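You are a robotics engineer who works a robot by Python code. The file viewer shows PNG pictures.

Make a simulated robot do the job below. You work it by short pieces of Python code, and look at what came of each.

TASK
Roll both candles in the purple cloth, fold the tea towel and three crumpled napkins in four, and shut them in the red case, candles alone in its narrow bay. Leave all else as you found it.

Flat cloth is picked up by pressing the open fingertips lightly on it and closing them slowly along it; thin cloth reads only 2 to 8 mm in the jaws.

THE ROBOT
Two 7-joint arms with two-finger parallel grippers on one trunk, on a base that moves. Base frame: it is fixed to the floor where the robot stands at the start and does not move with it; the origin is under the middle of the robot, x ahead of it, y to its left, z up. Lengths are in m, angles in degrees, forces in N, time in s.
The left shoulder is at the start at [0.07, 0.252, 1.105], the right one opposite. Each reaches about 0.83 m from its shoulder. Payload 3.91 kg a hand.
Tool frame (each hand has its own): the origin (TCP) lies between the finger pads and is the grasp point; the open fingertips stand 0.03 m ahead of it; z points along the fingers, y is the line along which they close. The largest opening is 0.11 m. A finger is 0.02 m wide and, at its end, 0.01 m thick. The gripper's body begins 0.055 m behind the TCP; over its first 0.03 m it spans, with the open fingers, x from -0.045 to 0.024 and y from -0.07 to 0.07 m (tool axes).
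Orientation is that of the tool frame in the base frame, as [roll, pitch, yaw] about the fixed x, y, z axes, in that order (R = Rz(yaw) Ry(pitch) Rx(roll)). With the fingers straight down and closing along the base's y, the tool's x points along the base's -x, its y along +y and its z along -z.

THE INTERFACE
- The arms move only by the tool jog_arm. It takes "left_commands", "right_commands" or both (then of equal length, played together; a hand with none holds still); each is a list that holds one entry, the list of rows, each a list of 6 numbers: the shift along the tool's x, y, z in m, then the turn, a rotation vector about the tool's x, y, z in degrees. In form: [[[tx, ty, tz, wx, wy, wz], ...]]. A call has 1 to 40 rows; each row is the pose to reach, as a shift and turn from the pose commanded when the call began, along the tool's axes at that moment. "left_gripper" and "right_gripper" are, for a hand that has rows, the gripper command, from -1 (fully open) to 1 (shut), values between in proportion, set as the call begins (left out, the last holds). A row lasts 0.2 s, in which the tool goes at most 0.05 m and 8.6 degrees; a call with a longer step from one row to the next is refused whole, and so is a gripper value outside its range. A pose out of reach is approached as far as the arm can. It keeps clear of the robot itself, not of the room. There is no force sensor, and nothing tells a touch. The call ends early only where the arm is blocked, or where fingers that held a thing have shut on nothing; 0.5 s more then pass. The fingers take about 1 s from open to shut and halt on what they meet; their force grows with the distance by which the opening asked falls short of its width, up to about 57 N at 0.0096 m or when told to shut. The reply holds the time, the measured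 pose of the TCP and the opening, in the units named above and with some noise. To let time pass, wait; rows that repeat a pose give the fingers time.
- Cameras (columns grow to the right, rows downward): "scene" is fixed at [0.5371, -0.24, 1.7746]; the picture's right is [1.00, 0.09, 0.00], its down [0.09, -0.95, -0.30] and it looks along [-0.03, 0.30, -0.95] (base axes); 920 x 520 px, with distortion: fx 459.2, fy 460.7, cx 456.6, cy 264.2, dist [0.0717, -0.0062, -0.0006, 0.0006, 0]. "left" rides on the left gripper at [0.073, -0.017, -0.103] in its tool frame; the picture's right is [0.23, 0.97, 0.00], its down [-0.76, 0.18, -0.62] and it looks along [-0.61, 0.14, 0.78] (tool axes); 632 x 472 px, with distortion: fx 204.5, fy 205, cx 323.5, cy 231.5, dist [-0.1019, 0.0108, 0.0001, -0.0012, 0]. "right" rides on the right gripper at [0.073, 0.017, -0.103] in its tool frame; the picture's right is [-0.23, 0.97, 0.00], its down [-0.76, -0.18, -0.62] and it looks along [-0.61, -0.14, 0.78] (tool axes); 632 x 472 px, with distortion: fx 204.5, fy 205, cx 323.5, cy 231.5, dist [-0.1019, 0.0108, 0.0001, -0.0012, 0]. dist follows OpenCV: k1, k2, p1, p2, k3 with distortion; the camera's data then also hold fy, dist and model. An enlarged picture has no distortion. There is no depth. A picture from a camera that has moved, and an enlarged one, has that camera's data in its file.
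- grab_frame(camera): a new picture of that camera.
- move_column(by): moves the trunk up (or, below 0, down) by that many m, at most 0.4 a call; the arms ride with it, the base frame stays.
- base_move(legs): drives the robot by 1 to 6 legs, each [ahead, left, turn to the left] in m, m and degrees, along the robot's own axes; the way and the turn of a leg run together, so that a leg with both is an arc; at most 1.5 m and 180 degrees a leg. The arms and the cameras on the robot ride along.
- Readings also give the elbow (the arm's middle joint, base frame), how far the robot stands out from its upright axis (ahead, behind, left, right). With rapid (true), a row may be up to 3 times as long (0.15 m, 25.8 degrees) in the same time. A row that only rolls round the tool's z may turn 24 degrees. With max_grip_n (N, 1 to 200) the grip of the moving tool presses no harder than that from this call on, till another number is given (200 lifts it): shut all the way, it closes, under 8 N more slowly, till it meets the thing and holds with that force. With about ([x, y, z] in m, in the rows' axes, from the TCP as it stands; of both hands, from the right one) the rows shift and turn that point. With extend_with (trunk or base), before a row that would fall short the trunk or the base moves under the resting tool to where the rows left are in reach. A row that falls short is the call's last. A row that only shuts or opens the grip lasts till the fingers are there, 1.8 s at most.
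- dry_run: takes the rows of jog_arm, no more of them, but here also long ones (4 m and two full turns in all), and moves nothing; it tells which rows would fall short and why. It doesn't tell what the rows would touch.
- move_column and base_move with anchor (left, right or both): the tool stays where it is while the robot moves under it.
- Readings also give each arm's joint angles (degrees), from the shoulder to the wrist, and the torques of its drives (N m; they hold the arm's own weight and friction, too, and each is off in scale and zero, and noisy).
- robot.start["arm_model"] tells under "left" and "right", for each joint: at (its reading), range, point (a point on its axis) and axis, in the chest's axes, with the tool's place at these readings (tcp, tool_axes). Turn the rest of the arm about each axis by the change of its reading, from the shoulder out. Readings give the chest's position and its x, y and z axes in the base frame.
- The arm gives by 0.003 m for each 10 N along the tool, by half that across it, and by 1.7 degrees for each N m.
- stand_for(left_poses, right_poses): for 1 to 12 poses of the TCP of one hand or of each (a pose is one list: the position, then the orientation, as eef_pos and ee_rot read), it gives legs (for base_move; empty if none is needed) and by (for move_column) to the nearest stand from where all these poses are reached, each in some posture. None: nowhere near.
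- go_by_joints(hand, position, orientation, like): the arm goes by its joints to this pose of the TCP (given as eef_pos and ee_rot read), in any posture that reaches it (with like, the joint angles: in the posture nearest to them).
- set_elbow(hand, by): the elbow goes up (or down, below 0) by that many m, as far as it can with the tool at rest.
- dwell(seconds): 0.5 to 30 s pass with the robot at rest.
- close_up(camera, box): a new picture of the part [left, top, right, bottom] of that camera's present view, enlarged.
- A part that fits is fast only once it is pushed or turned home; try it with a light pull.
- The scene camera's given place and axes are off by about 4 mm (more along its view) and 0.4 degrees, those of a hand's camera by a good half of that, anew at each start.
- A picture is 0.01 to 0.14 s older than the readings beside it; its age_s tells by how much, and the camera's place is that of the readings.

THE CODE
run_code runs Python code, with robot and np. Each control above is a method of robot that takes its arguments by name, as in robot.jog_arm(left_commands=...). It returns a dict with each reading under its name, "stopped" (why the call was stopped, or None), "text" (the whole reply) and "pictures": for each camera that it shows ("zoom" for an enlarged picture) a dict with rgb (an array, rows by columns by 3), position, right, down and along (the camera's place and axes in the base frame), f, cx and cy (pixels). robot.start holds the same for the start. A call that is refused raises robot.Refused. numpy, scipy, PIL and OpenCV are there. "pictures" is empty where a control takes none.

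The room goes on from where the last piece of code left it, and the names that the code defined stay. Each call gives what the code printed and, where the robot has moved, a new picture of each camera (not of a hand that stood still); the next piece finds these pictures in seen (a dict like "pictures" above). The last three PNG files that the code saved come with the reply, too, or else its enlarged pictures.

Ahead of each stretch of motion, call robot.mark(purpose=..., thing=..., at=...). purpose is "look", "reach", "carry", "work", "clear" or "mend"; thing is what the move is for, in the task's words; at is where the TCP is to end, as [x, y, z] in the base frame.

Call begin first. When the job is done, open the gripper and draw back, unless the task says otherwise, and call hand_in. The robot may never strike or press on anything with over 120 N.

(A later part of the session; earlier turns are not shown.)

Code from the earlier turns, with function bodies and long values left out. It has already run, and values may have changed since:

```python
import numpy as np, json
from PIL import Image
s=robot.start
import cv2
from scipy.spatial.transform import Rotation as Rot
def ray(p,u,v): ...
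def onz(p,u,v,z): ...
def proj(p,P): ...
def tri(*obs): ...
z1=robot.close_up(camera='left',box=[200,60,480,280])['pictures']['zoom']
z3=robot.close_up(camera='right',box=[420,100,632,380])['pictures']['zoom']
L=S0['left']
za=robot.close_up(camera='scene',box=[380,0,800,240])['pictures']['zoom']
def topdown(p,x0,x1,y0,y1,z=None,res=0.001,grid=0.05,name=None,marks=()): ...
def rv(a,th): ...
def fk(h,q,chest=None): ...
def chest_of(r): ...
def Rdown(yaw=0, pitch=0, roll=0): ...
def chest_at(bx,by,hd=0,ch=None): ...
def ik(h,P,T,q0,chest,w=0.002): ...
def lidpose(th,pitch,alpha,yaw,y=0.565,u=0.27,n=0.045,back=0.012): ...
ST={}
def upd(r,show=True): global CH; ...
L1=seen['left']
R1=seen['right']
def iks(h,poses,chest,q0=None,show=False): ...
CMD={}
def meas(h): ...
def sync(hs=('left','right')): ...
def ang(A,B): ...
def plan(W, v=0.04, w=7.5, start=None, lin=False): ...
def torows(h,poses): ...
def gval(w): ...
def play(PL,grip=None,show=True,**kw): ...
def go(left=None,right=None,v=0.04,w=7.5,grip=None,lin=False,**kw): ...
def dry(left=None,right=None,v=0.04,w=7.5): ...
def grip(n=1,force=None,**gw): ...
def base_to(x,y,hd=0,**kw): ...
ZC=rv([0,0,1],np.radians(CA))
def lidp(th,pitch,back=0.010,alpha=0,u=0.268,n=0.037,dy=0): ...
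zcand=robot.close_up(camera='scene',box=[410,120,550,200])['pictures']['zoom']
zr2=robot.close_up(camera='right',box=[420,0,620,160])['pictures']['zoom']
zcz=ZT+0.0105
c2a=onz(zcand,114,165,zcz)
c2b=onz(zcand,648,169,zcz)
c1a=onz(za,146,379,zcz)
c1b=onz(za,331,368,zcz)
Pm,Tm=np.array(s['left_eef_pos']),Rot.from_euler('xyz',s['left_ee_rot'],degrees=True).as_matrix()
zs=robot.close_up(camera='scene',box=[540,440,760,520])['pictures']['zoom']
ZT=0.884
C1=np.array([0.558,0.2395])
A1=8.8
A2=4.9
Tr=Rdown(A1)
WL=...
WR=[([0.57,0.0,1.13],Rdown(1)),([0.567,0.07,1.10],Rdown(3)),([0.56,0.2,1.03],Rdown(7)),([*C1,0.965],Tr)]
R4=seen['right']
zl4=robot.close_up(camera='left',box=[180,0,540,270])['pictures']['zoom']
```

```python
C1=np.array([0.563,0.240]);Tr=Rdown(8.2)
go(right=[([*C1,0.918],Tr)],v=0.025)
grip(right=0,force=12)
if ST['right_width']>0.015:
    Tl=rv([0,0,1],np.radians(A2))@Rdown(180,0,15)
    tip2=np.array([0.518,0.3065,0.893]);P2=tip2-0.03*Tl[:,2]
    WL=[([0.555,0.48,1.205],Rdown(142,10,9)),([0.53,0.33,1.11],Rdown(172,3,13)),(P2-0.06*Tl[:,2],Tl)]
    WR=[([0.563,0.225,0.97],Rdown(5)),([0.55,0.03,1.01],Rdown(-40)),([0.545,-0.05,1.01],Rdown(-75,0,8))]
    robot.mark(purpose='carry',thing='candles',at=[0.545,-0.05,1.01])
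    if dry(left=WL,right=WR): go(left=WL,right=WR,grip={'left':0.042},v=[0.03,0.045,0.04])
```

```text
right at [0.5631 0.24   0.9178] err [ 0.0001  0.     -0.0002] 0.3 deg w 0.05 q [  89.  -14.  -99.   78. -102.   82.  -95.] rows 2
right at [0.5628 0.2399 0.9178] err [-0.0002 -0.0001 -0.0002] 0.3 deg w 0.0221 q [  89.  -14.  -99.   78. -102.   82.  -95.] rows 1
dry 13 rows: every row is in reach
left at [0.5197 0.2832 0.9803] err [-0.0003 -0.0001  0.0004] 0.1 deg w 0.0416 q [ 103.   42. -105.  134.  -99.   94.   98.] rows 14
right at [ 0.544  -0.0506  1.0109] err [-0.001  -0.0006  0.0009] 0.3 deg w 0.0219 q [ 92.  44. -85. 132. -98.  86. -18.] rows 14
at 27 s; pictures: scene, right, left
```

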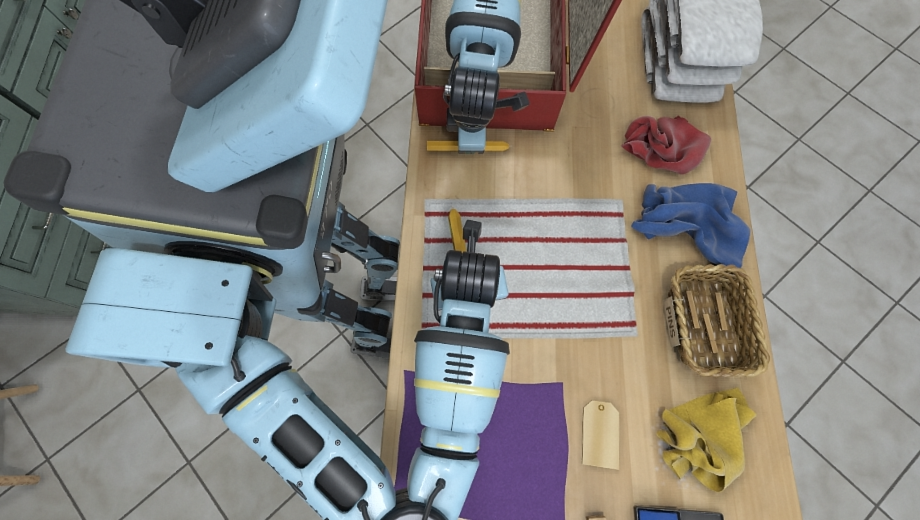

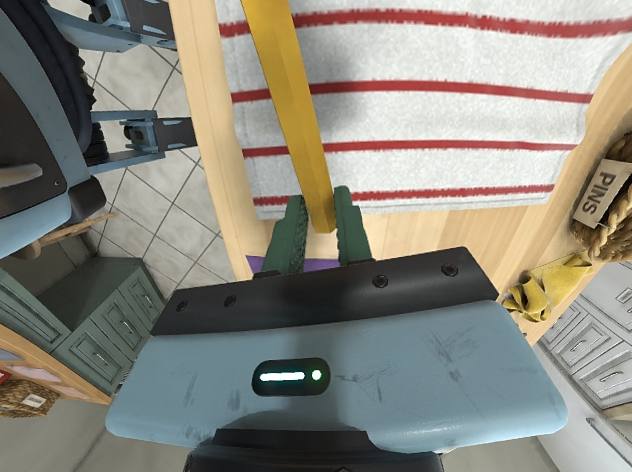

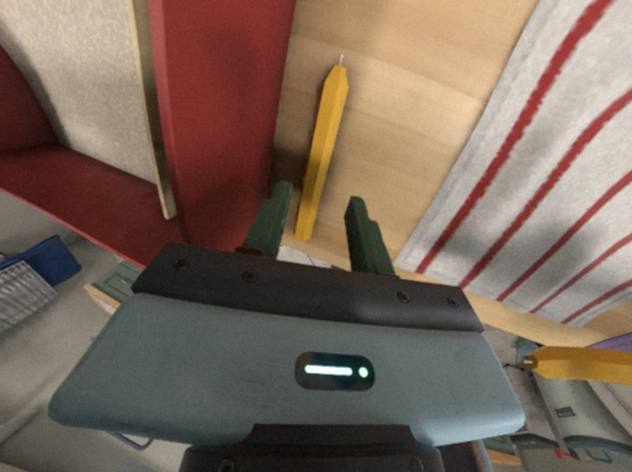

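```python
L5=seen['left']
a=onz(L5,340,67,0.8945);b=onz(L5,303,238,0.8945);print(a,b,(a+b)/2, 'case foot',onz(L5,295,10,ZT),onz(L5,271,180,ZT))
print(tri((L5,342,55),(z1,292,411),(zl4,422,154)))
m=(a+b)/2
if np.linalg.norm(m[:2]-tip2[:2])<0.008:
    tip2=np.array([m[0]-0.003,m[1],0.8935]);P2=tip2-0.03*Tl[:,2]
    robot.mark(purpose='reach',thing='candles',at=list(P2))
    go(left=[(P2,Tl)],v=0.02)
    grip(left=0,force=12)
```

```text
[0.6004 0.3194 0.8945] [0.4257 0.3026 0.8945] [0.513  0.311  0.8945] case foot [0.6284 0.3696 0.884 ] [0.4774 0.3604 0.884 ]
(array([0.6135, 0.3214, 0.8901]), [0.0047, 0.0036, 0.0039])
left at [0.51   0.3027 0.9224] err [-0.0007 -0.0006 -0.0001] 0.2 deg w 0.0416 q [  97.   45. -112.  133. -110.   89.   96.] rows 4
left at [0.5101 0.3034 0.9224] err [-0.0006  0.0001 -0.0001] 0.2 deg w 0.0203 q [  97.   45. -112.  133. -110.   89.   97.] rows 1
at 30 s; pictures: scene, left
```

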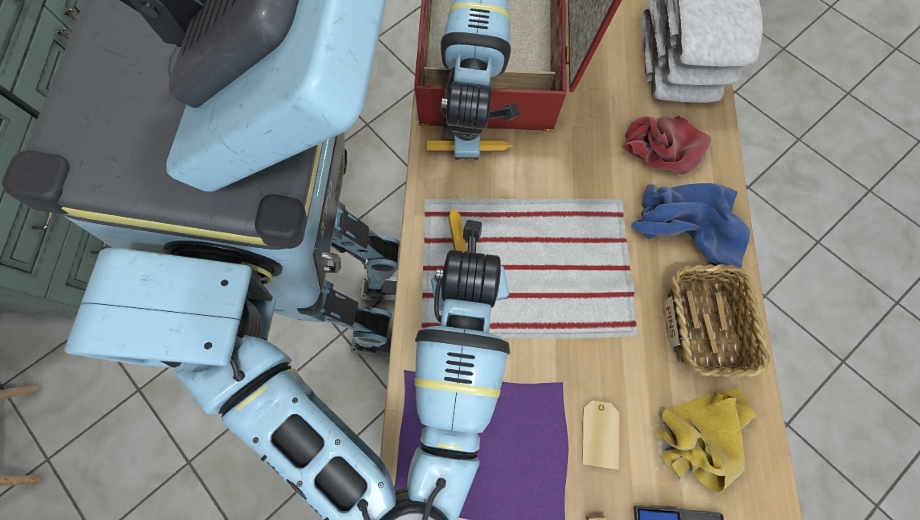

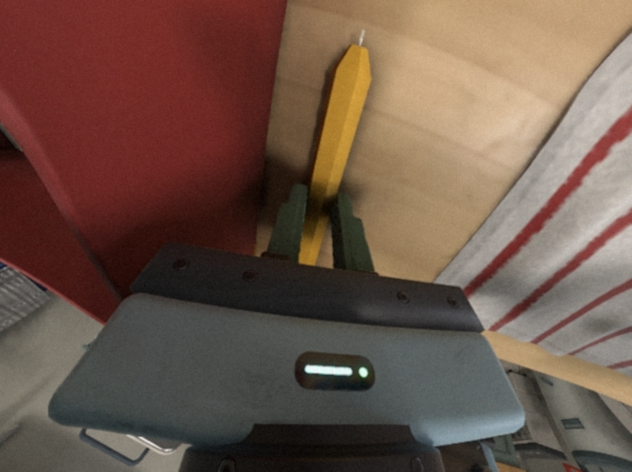

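```python
robot.mark(purpose='carry',thing='candles',at=[0.52,-0.29,0.925])
Tl0=Tl.copy()
Tl90=rv([0,0,1],np.radians(-A2-90))@Tl0
go(left=[(P2-0.03*Tl0[:,2],Tl0),([0.525,0.245,1.0],rv([0,0,1],np.radians(-25))@Tl0),([0.54,0.22,1.02],rv([0,0,1],np.radians(-60))@Tl0)],v=[0.02,0.035,0.035])
if ST['left_width']>0.015:
    base_to(0.17,-0.22)
```

```text
left at [0.5399 0.2196 1.0202] err [-0.0001 -0.0004  0.0002] 0.3 deg w 0.0203 q [ 110.   33. -104.  136. -104.   90.   49.] rows 11
t 35.4 stopped None base [0.173, -0.2152, 0.2] chest [0.1771, -0.2139, 1.2403] bow 13.4
  left [0.4926, -0.0749, 1.0201] [-164.8, -0.1, -54.8] w 0.0203 q [110.3, 33.4, -103.8, 136.5, -103.5, 90.2, 48.8]
  right [0.4971, -0.345, 1.0097] [177.9, -7.6, 105.0] w 0.0219 q [91.5, 44.3, -84.9, 131.9, -98.2, 85.4, -17.7]
at 35 s; pictures: scene, right, left
```

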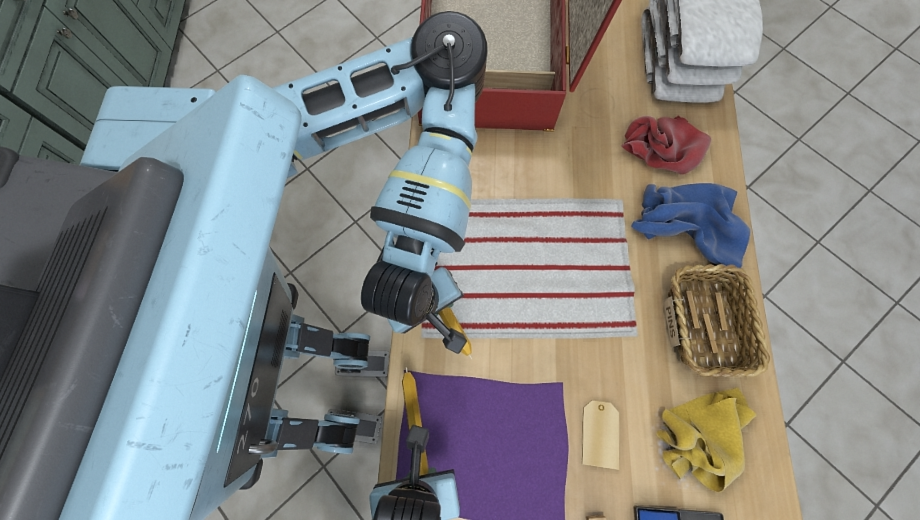

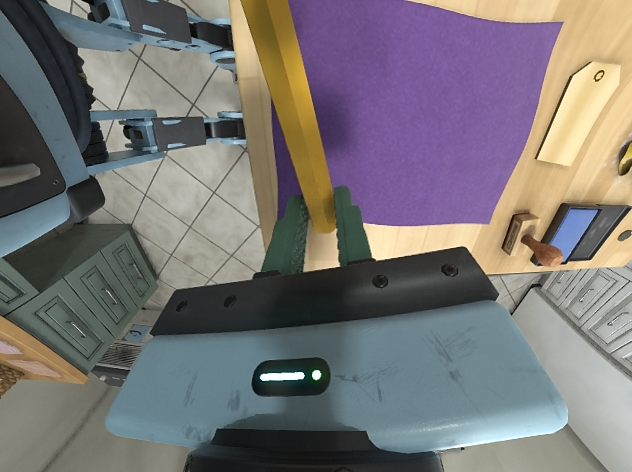

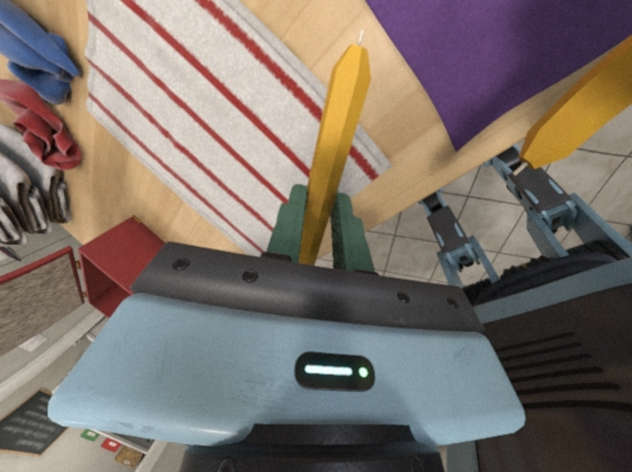

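```python
R5=seen['right']
print('purple corners',[onz(R5,*uv,ZT+.001).round(4) for uv in((563,22),(489,223))], 'stamp',onz(R5,520,235,ZT+0.01),[onz(R5,556,258,z).round(3) for z in(0.95,0.96,0.97)])
Tr=Rdown(-90)
robot.mark(purpose='carry',thing='candles',at=[0.55,-0.293,0.92])
go(right=[([0.545,-0.30,0.95],Rdown(-88)),([0.55,-0.293,0.9195],Tr)],v=[0.035,0.015])
robot.mark(purpose='clear',thing='candles',at=[0.50,-0.47,1.02])
grip(right=0.04,force=200)
Tl90=Rdown(90,15)
tipc=np.array([0.520,-0.288,0.896]);Pc=tipc-0.03*Tl90[:,2]
WR=[([0.55,-0.296,0.96],Tr),([0.51,-0.44,1.0],Rdown(-90,0,12)),([0.47,-0.50,1.0],Rdown(-90,0,15))]
WL=[([0.494,-0.085,1.017],rv([0,0,1],np.radians(-62))@Tl0),([0.505,-0.20,0.995],Rdown(100,15)),(Pc+[0,0.005,0.035],Tl90)]
robot.mark(purpose='carry',thing='candles',at=list(Pc))
if dry(left=WL,right=WR): go(left=WL,right=WR,v=[0.025,0.04,0.035])
```

```text
purple corners [array([ 0.7327, -0.1773,  0.885 ]), array([ 0.7363, -0.4047,  0.885 ])] stamp [ 0.7912 -0.418   0.894 ] [array([ 0.799, -0.418,  0.95 ]), array([ 0.781, -0.41 ,  0.96 ]), array([ 0.764, -0.403,  0.97 ])]
right at [ 0.5498 -0.292   0.9197] err [-0.0002  0.001   0.0002] 0.3 deg w 0.0219 q [  86.   28.  -92.  111. -108.   86.   -6.] rows 6
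right at [ 0.5498 -0.2919  0.9196] err [-0.0002  0.0011  0.0001] 0.3 deg w 0.04 q [  86.   28.  -92.  111. -108.   86.   -6.] rows 1
dry 8 rows: every row is in reach
left at [ 0.5113 -0.2816  0.9599] err [-0.0009  0.0014 -0.0001] 0.1 deg w 0.0203 q [ 102.   -0. -105.  108. -110.   81.   22.] rows 9
right at [ 0.4695 -0.4999  1.0006] err [-0.0005  0.0001  0.0006] 0.3 deg w 0.04 q [ 84.  81. -81. 137. -91.  73. -35.] rows 9
at 40 s; pictures: scene, right, left
```

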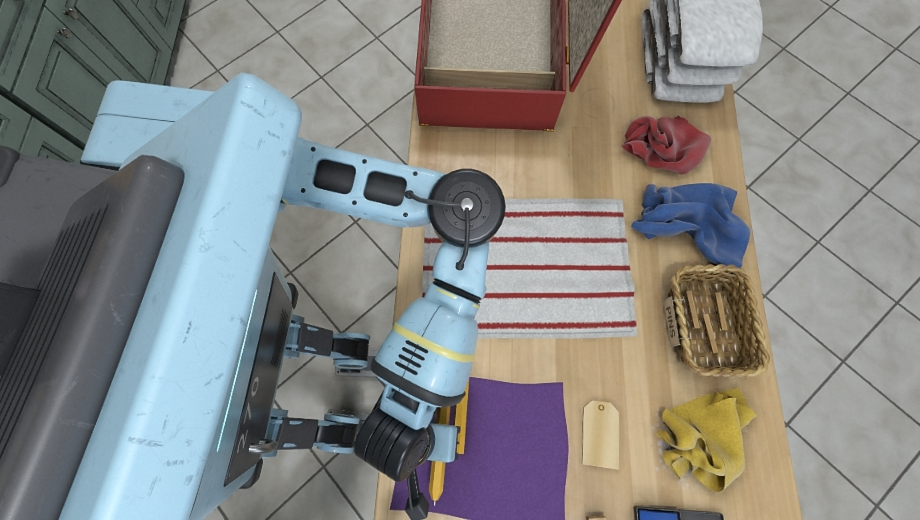

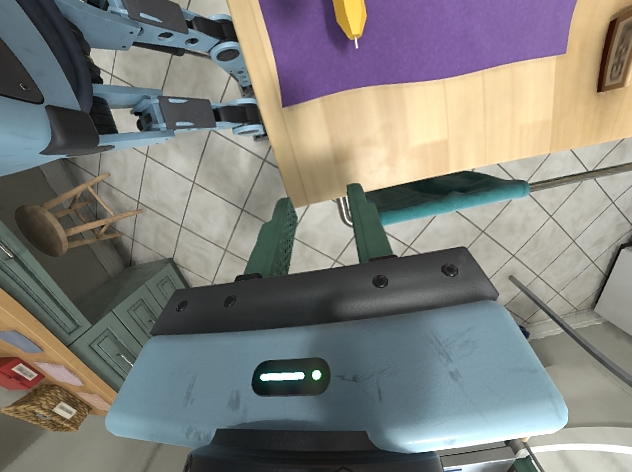

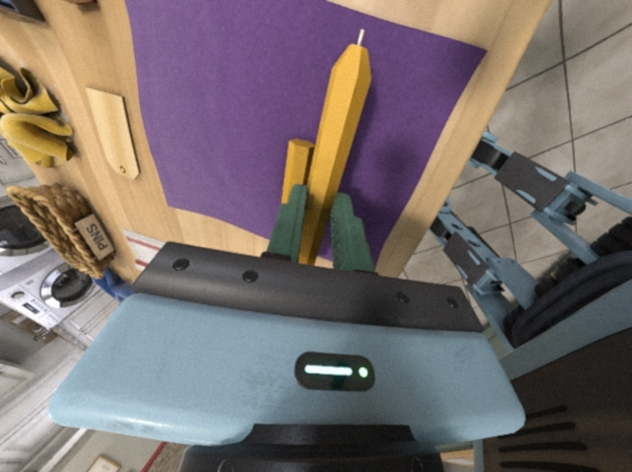

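```python
L6=seen['left'];S6=seen['scene']
print('butt by left cam',onz(L6,300,143,0.895))
zs=robot.close_up(camera='scene',box=[370,330,580,520])['pictures']['zoom']
zl6=robot.close_up(camera='left',box=[200,0,520,280])['pictures']['zoom']
print('butt by scene',onz(S6,461,453,0.896))
print('corners left cam',[onz(L6,*uv,0.885) for uv in((487,52),(168,206))])
```

```text
butt by left cam [ 0.5548 -0.3056  0.895 ]
butt by scene [ 0.551 -0.309  0.896]
corners left cam [array([ 0.4473, -0.4005,  0.885 ]), array([ 0.7353, -0.1696,  0.885 ])]
at 40 s; pictures: 072_zoom.png, 073_zoom.png
```

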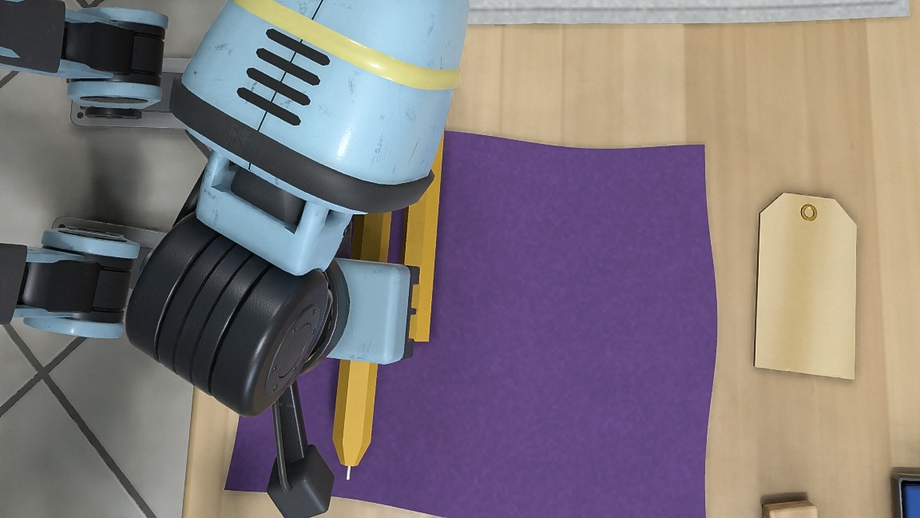

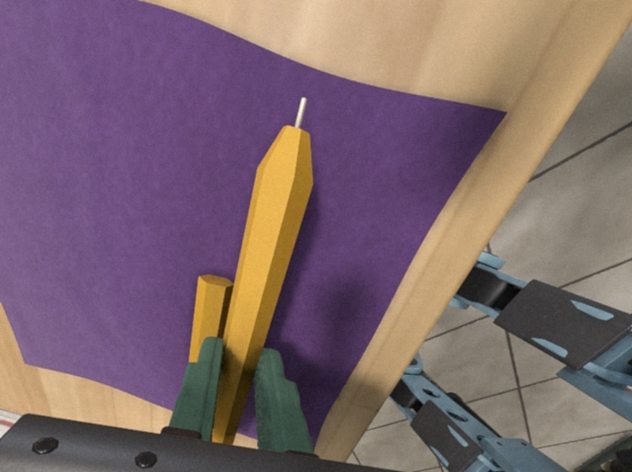

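```python
tipc=np.array([0.517,-0.287,0.896]);Pc=tipc-0.03*Tl90[:,2]
robot.mark(purpose='carry',thing='candles',at=list(Pc))
go(left=[(Pc,Tl90)],v=0.015)
grip(left=0.031,force=200)
robot.mark(purpose='mend',thing='candles',at=[0.555,-0.22,0.92])
Tv=Rdown(90,-5)
go(left=[(Pc-0.03*Tl90[:,2],Tl90),([0.545,-0.235,0.96],Rdown(90,2)),([0.558,-0.222,0.955],Tv)],v=0.025)
```

```text
left at [ 0.5087 -0.2859  0.9248] err [-0.0005  0.0011 -0.0002] 0.0 deg w 0.0203 q [  99.   -2. -108.  105. -114.   79.   22.] rows 3
left at [ 0.5088 -0.286   0.9251] err [-0.0004  0.001   0.0001] 0.1 deg w 0.0313 q [  99.   -2. -108.  105. -114.   79.   22.] rows 1
left at [ 0.5579 -0.2205  0.9551] err [-0.0001  0.0015  0.0001] 0.3 deg w 0.0313 q [  99.   12. -101.   97.  -90.   79.   -5.] rows 6
at 44 s; pictures: scene, left
```

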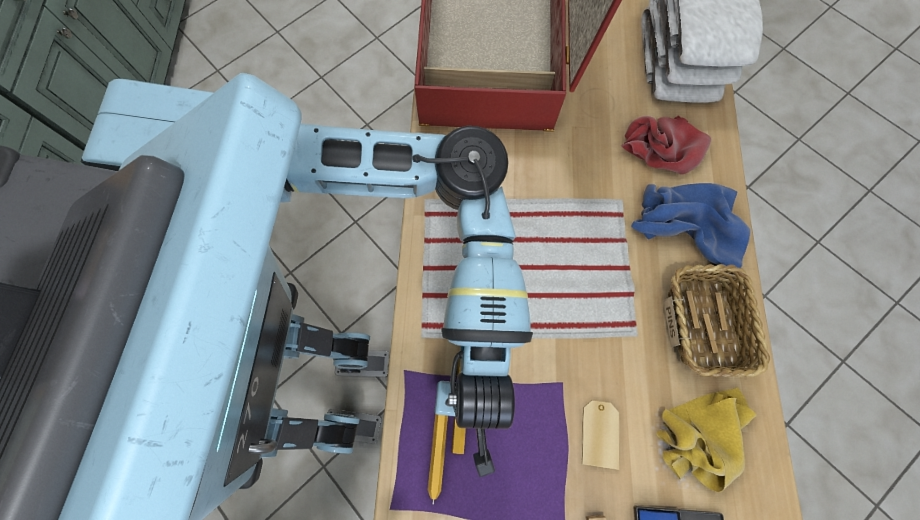

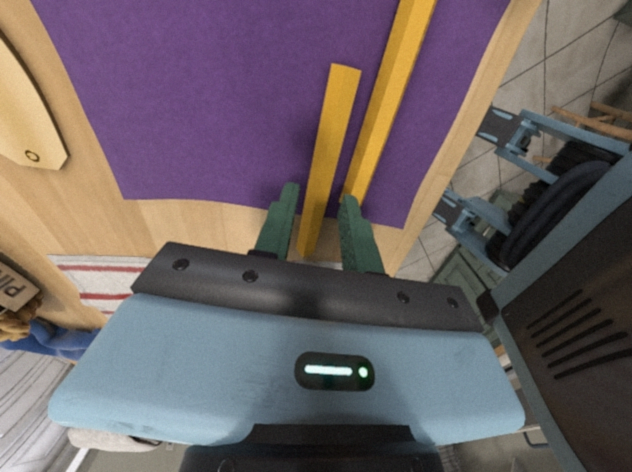

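```python
L7=seen['left'];S7=seen['scene']
zl7=robot.close_up(camera='left',box=[220,0,500,270])['pictures']['zoom']
zs=robot.close_up(camera='scene',box=[370,330,580,520])['pictures']['zoom']
print('c1',onz(L7,345,68,0.896),onz(L7,306,255,0.896),'c2',onz(L7,418,0,0.896),onz(L7,352,200,0.896))
print('scene c2',onz(S7,434,498,0.896),onz(S7,440,420,0.896),'c1',onz(S7,459,453,0.896))
```

```text
c1 [ 0.5568 -0.3031  0.896 ] [ 0.5518 -0.1317  0.896 ] c2 [ 0.5239 -0.3505  0.896 ] [ 0.5224 -0.2084  0.896 ]
scene c2 [ 0.5111 -0.3823  0.896 ] [ 0.5087 -0.2586  0.896 ] c1 [ 0.5475 -0.3093  0.896 ]
at 44 s; pictures: 078_zoom.png, 079_zoom.png
```

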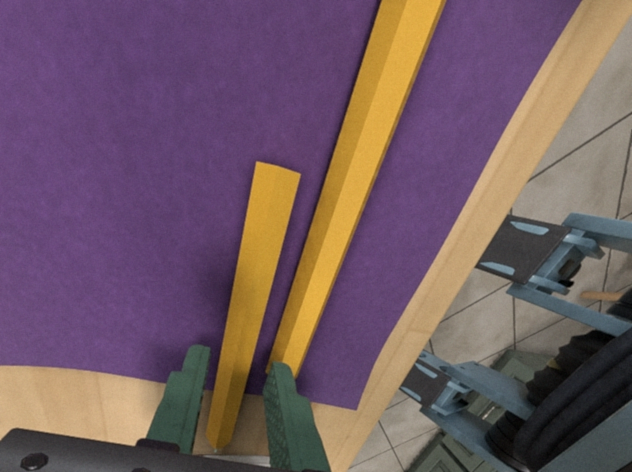

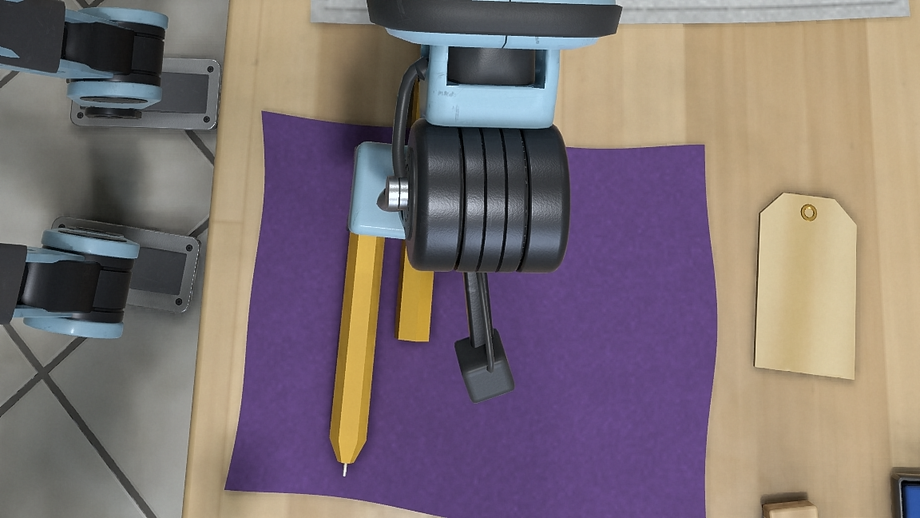

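```python
def fingers_px(p,h,w=None):
    P,T=meas(h);w=ST[h+'_width'] if w is None else w
    return proj(p,[P+T@np.array([x,sg*w/2,0.03]) for sg in(-1,1) for x in(0.01,-0.01)])
for h,box in(('left',[260,160,380,250]),('right',[260,160,380,250])):
    z=robot.close_up(camera=h,box=box)['pictures']['zoom'];im=z['rgb'].copy()
    uv=fingers_px(z,h);print(h,uv,z['f'])
    for u,v in uv: cv2.drawMarker(im,(int(round(u)),int(round(v))),(255,0,0),cv2.MARKER_CROSS,9,1)
    Image.fromarray(im).resize((1264,944)).save(h+'.png')
```

```text
left [[235.7615 124.225 ]
 [212.4754 247.9099]
 [457.7472 171.8559]
 [418.1216 288.4362]] 1054.1
right [[175.7757 178.5427]
 [217.8252 294.1811]
 [458.7409 117.7635]
 [480.085  242.4323]] 1054.1
at 44 s; pictures: left.png, right.png
```

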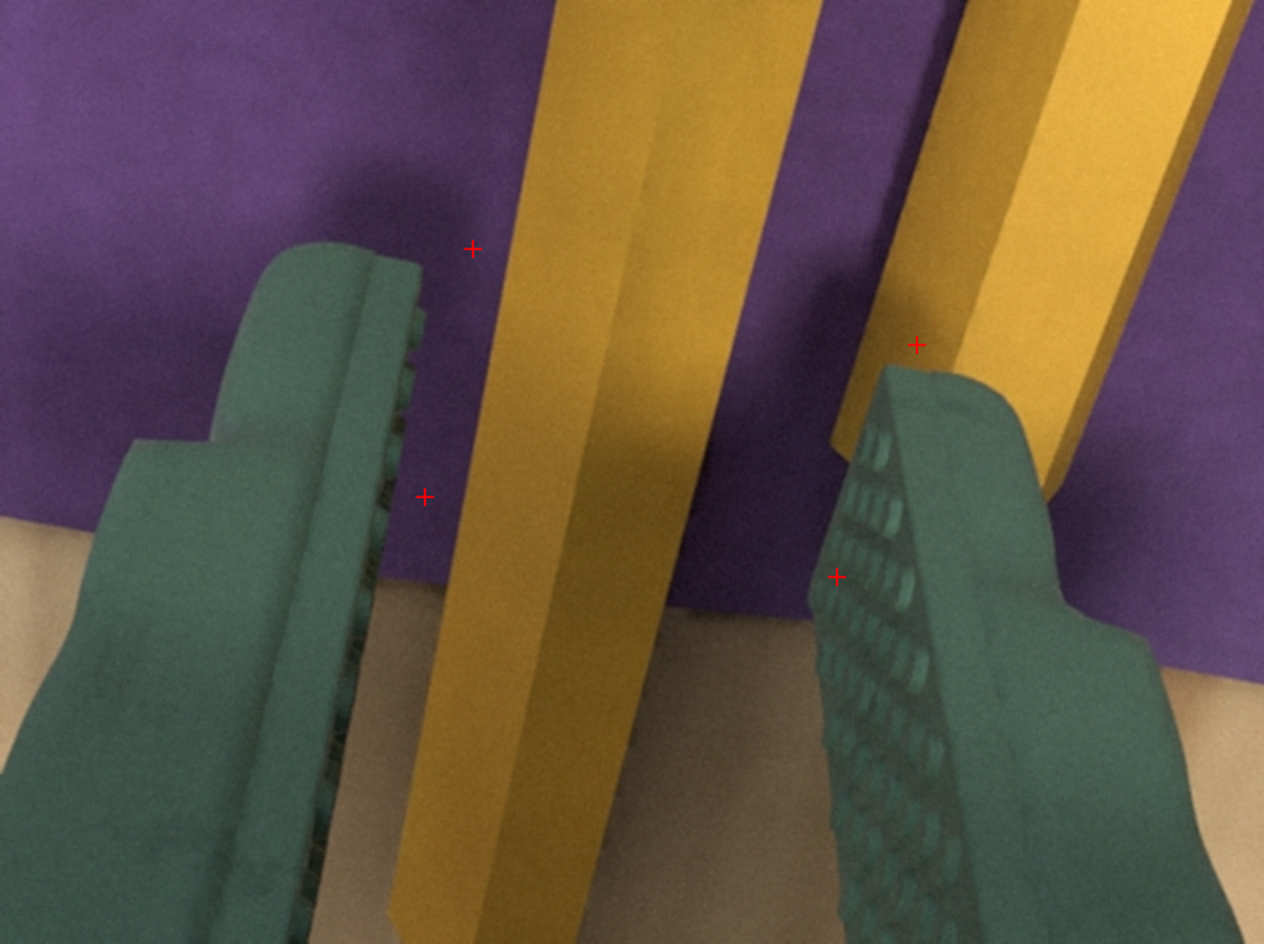

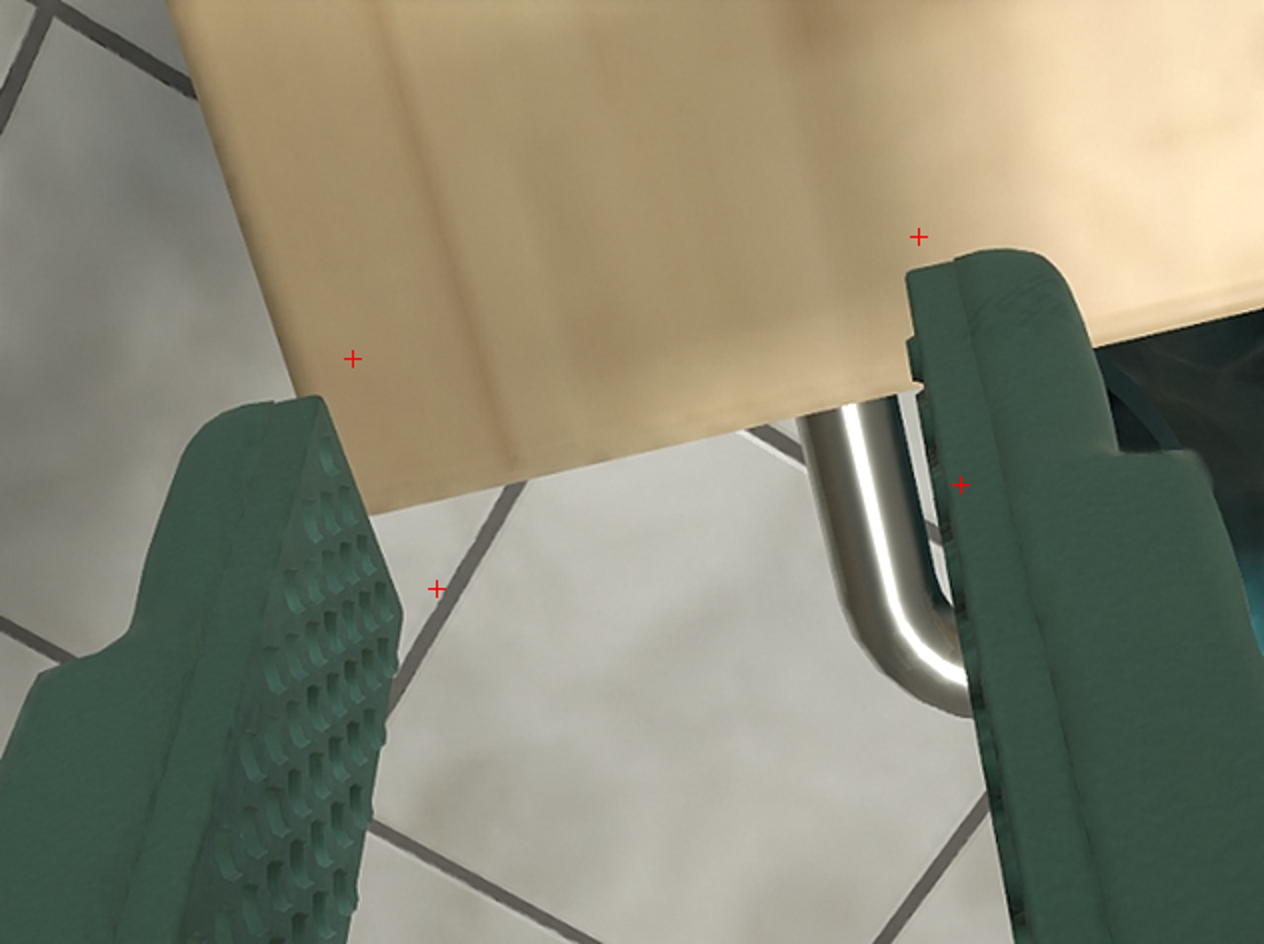

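```python
COR={'left':(0.0028,-0.0012),'right':(0.0015,-0.0025)}
def fix(p,h):
    if h not in COR: return p
    a,b=COR[h];q=dict(p);r_,d_,f_=[np.array(p[k],float) for k in('right','down','along')]
    q['position']=np.array(p['position'])+0.75*(a*r_+b*d_)
    dv=0.25*(a*r_+b*d_)/0.146;ax=np.cross(f_,dv);M=rv(ax,np.linalg.norm(ax))
    q['right'],q['down'],q['along']=M@r_,M@d_,M@f_
    return q
def cam(h,box=None):
    if box is None: return fix(robot.grab_frame(camera=h)['pictures'][h],h)
    return fix(robot.close_up(camera=h,box=box)['pictures']['zoom'],h)
Lf=fix(L7,'left')
print('c1',onz(Lf,345,68,0.895),onz(Lf,306,255,0.895),'c2',onz(Lf,418,0,0.895),onz(Lf,352,200,0.895))
Tm=Rdown(91,-15)
t1=np.array([0.5505,-0.191,0.8955]);Pg=t1-0.03*Tm[:,2]
robot.mark(purpose='mend',thing='candles',at=list(Pg+[0.002,-0.074,0]))
go(left=[(Pg-0.022*Tm[:,2],Tm),(Pg,Tm)],v=[0.025,0.015],grip={'left':0.038})
grip(left=0,force=12)
if ST['left_width']>0.015:
    Tm2=Rdown(90,-15)
    go(left=[(Pg+[0.002,-0.005,0.007],Tm),(Pg+[0.003,-0.066,0.007],Tm2),(Pg+[0.001,-0.074,0.0005],Tm2)],v=0.02)
```

```text
c1 [ 0.5543 -0.3048  0.895 ] [ 0.5488 -0.133   0.895 ] c2 [ 0.5213 -0.3526  0.895 ] [ 0.5195 -0.2098  0.895 ]
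left at [ 0.5581 -0.1896  0.9248] err [-0.0002  0.0014  0.0003] 0.2 deg w 0.0381 q [  95.   15. -101.   92.  -84.   81.  -13.] rows 4
left at [ 0.5586 -0.1904  0.929 ] err [0.0003 0.0006 0.0045] 0.6 deg w 0.0 q [  95.   15. -100.   92.  -84.   81.  -13.] rows 1
at 47 s; pictures: scene, left
```

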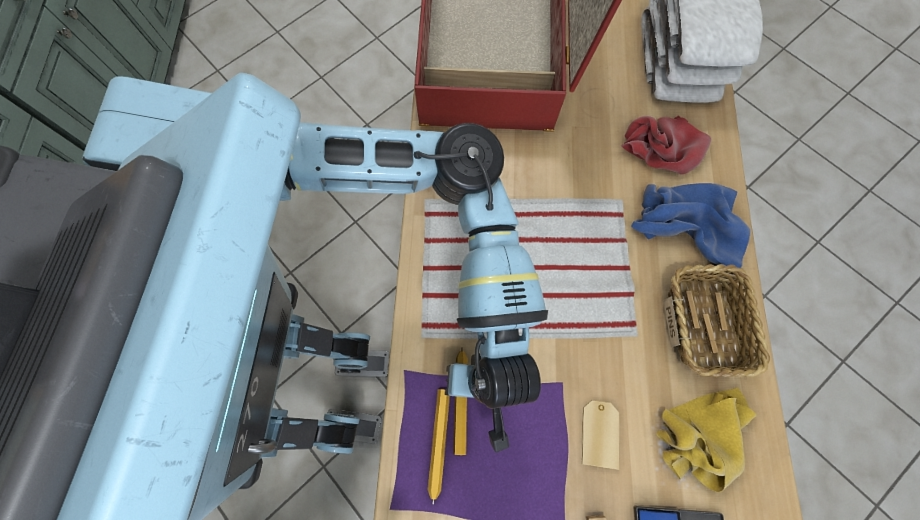

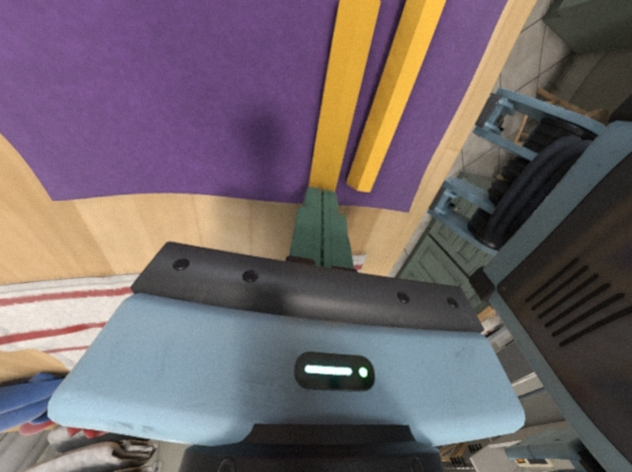

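```python
ZT=0.880
go(left=[(Pg+[0.001,0,0.007],Tm)]*2,grip={'left':0.036},max_grip_n=200,lin=True)
t1=np.array([0.5515,-0.191,0.8885]);Pg=t1-0.03*Tm[:,2]
go(left=[(Pg,Tm)],v=0.012)
grip(left=0,force=12)
if ST['left_width']>0.015:
    Tm2=Rdown(90,-15)
    go(left=[(Pg+[0.002,-0.005,0.007],Tm),(Pg+[0.003,-0.066,0.007],Tm2),(Pg+[0.001,-0.074,0.0005],Tm2)],v=0.02)
```

```text
left at [ 0.5581 -0.19    0.9317] err [-0.0012  0.001   0.0002] 0.2 deg w 0.0359 q [  95.   15. -100.   93.  -84.   81.  -13.] rows 1
left at [ 0.5593 -0.1897  0.9178] err [0.     0.0013 0.0003] 0.2 deg w 0.0359 q [  94.   15. -101.   92.  -85.   80.  -13.] rows 2
left at [ 0.5593 -0.1897  0.918 ] err [0.     0.0013 0.0005] 0.2 deg w 0.0221 q [  94.   15. -101.   92.  -85.   80.  -13.] rows 1
left at [ 0.5596 -0.2638  0.9184] err [-0.0007  0.0012  0.0004] 0.2 deg w 0.0221 q [  93.    3. -100.   80.  -84.   81.  -13.] rows 5
at 52 s; pictures: scene, left
```

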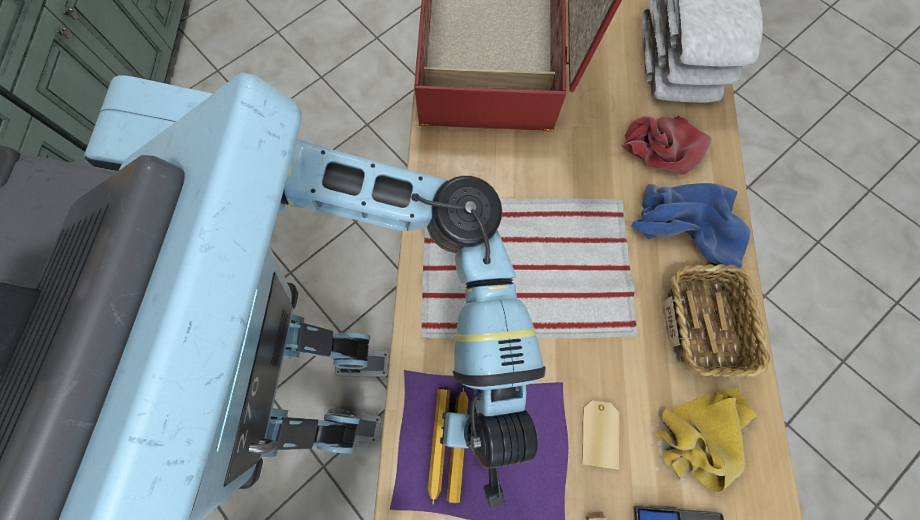

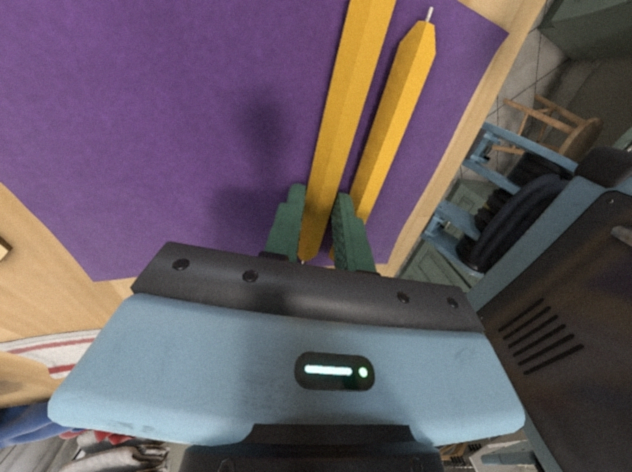

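```python
def tipp(x,y,z,T):
    # TCP for which the lowest fingertip corner (pads shut) is at height z and the tips' middle over x,y
    return (np.array([x,y,z+0.01*abs(T[2,0])])-0.03*T[:,2],T)
robot.mark(purpose='clear',thing='candles',at=[0.56,-0.264,0.95])
grip(left=0.029,force=200)
TL=Rdown(90,0,-10);TR=Rdown(-90,0,10)
Pn=CMD['left'][0]
WL=[(Pn-0.03*Tm2[:,2],Tm2),tipp(0.50,-0.225,0.935,Rdown(90,-5,-7)),tipp(0.457,-0.205,0.905,TL)]
WR=[([0.469,-0.49,0.997],Rdown(-90,0,14)),tipp(0.455,-0.42,0.94,Rdown(-90,0,12)),tipp(0.453,-0.377,0.905,TR)]
robot.mark(purpose='reach',thing='purple cloth',at=list(WL[-1][0]))
if dry(left=WL,right=WR): go(left=WL,right=WR,v=0.03,grip={'right':0.026})
```

```text
left at [ 0.5597 -0.264   0.9184] err [-0.0006  0.001   0.0004] 0.2 deg w 0.0292 q [  93.    3. -100.   80.  -84.   81.  -13.] rows 1
dry 5 rows: every row is in reach
left at [ 0.4563 -0.1986  0.9369] err [-0.0007  0.0012  0.0006] 0.3 deg w 0.0292 q [  96.   21. -105.  125. -109.   70.   17.] rows 7
right at [ 0.453  -0.3815  0.9368] err [0.     0.0007 0.0005] 0.2 deg w 0.0259 q [  78.   54.  -89.  138. -113.   78.   -6.] rows 7
at 54 s; pictures: scene, right, left
```

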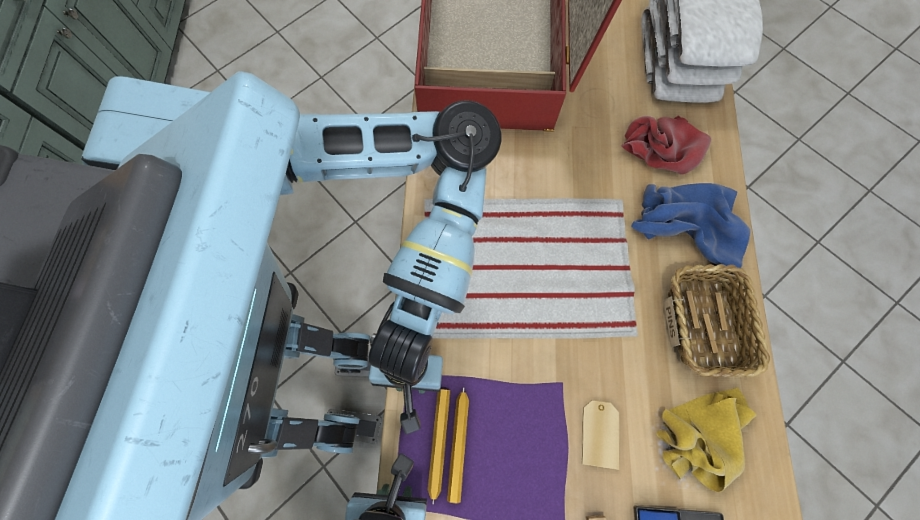

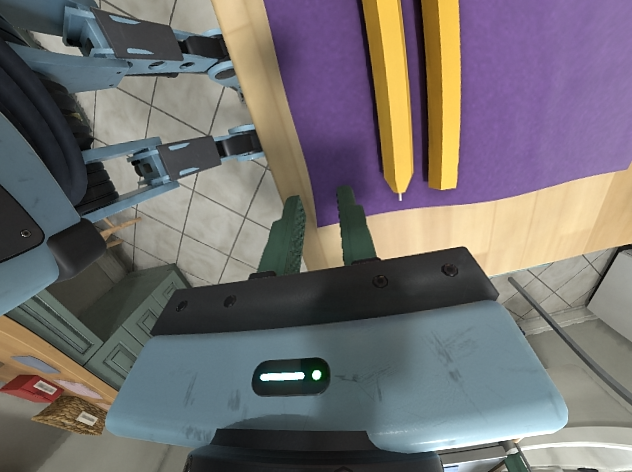

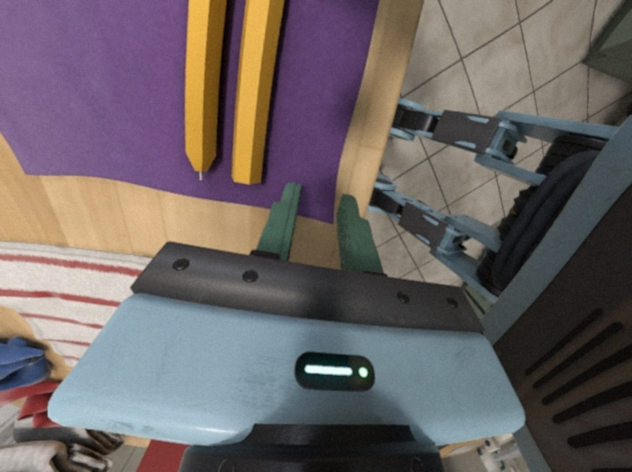

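```python
Lf=cam('left');Rf=cam('right');Sc=cam('scene')
def side(ims,name):
    H=max(i.shape[0] for i in ims);Image.fromarray(np.hstack([np.pad(i,((0,H-i.shape[0]),(0,6),(0,0))) for i in ims])).save(name)
def td(p,*a,**k):
    topdown(p,*a,name='/tmp/_t.png',**k);return np.array(Image.open('/tmp/_t.png'))
side([td(p,0.40,0.60,-0.44,-0.15,z=0.881,res=0.0005,grid=0.02) for p in(Lf,Rf,Sc)],'a.png')
print('L corner',onz(Lf,333,222,0.881),onz(Lf,338,180,0.881),'R corner',onz(Rf,317,227,0.881),onz(Rf,310,185,0.881))
print('L candles',onz(Lf,247,182,0.891),onz(Lf,201,171,0.891),'R',onz(Rf,400,191,0.891),onz(Rf,443,186,0.891))
print('tri L corner',tri((Lf,333,222),(fix(L7,'left'),403,228)),'tri R corner',tri((Rf,317,227),(fix(R1,'right'),196,212)))
```

```text
L corner [ 0.437  -0.1774  0.881 ] [ 0.4424 -0.2161  0.881 ] R corner [ 0.4403 -0.4084  0.881 ] [ 0.4439 -0.3685  0.881 ]
L candles [ 0.5138 -0.202   0.891 ] [ 0.5501 -0.2039  0.891 ] R [ 0.515  -0.3854  0.891 ] [ 0.5499 -0.3879  0.891 ]
tri L corner (array([ 0.4356, -0.173 ,  0.8729]), [0.0007, 0.0007]) tri R corner (array([ 0.4402, -0.4088,  0.8791]), [0.0006, 0.0006])
at 54 s; pictures: _t.png, a.png
```

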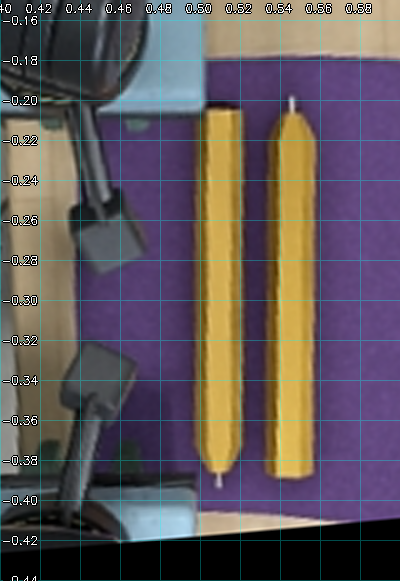

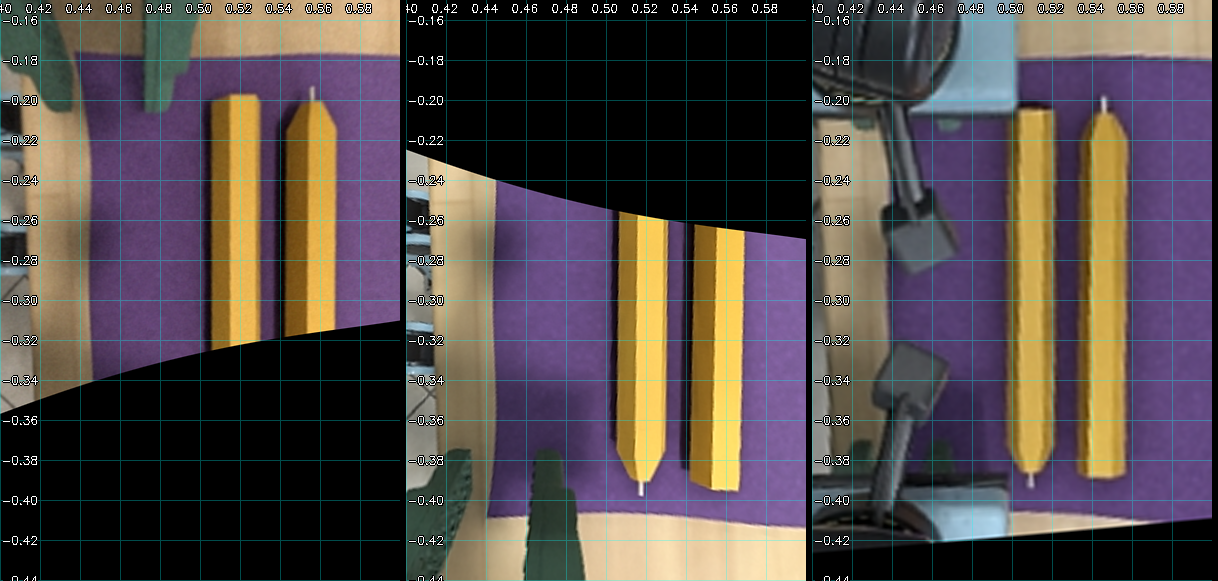

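```python
def td(p,*a,**k):
    x0,x1,y0,y1=a;res=k.get('res',0.001);grid=k.get('grid',0.05)
    im=topdown(p,*a,z=k.get('z'),res=res,grid=0).copy();ov=im.copy()
    gx=np.arange(np.ceil(x0/grid-1e-6)*grid,x1,grid);gy=np.arange(np.ceil(y0/grid-1e-6)*grid,y1,grid)
    for g in gx: c=int(round((g-x0)/res));cv2.line(ov,(c,0),(c,im.shape[0]),(0,255,255),1)
    for g in gy: c=int(round((y1-g)/res));cv2.line(ov,(0,c),(im.shape[1],c),(0,255,255),1)
    im=cv2.addWeighted(ov,0.25,im,0.75,0)
    for g in gx:
        c=int(round((g-x0)/res))
        for col,t in(((0,0,0),2),((255,255,255),1)):cv2.putText(im,'%.2f'%g,(c-15,12),0,0.38,col,t)
    for g in gy:
        c=int(round((y1-g)/res))
        for col,t in(((0,0,0),2),((255,255,255),1)):cv2.putText(im,'%.2f'%g,(1,c+4),0,0.38,col,t)
    for m in k.get('marks',()): cv2.drawMarker(im,(int(round((m[0]-x0)/res)),int(round((y1-m[1])/res))),(0,255,0),cv2.MARKER_CROSS,10,1)
    return im
print(ST['left_joint torques'],ST['right_joint torques'])
go(left=[tipp(0.4575,-0.206,0.888,TL),tipp(0.4575,-0.206,0.879,TL)],right=[tipp(0.4595,-0.377,0.888,TR),tipp(0.4595,-0.377,0.879,TR)],v=[0.015,0.005],grip={'left':0.025})
print(ST['left_joint torques'],ST['right_joint torques'])
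zl=cam('left',[240,130,400,250]);zr=cam('right',[240,130,400,250])
```

```text
[11.45, -2.08, 9.73, 2.2, -0.28, -0.12, 0.04] [11.15, 1.78, 4.3, 1.89, 0.17, -0.21, 0.12]
left at [ 0.4568 -0.1992  0.9104] err [-0.0007  0.0016  0.0001] 0.3 deg w 0.0251 q [  93.   20. -107.  123. -113.   68.   16.] rows 4
right at [ 0.4597 -0.3822  0.9127] err [0.0002 0.     0.0024] 0.3 deg w 0.0259 q [  76.   54.  -90.  135. -116.   76.   -8.] rows 4
[11.0, -1.99, 9.66, 2.07, -0.2, -0.2, -0.06] [9.73, 1.23, 3.28, 1.09, 0.11, -0.11, 0.13]
at 55 s; pictures: scene, right, left, 098_zoom.png, 099_zoom.png
```

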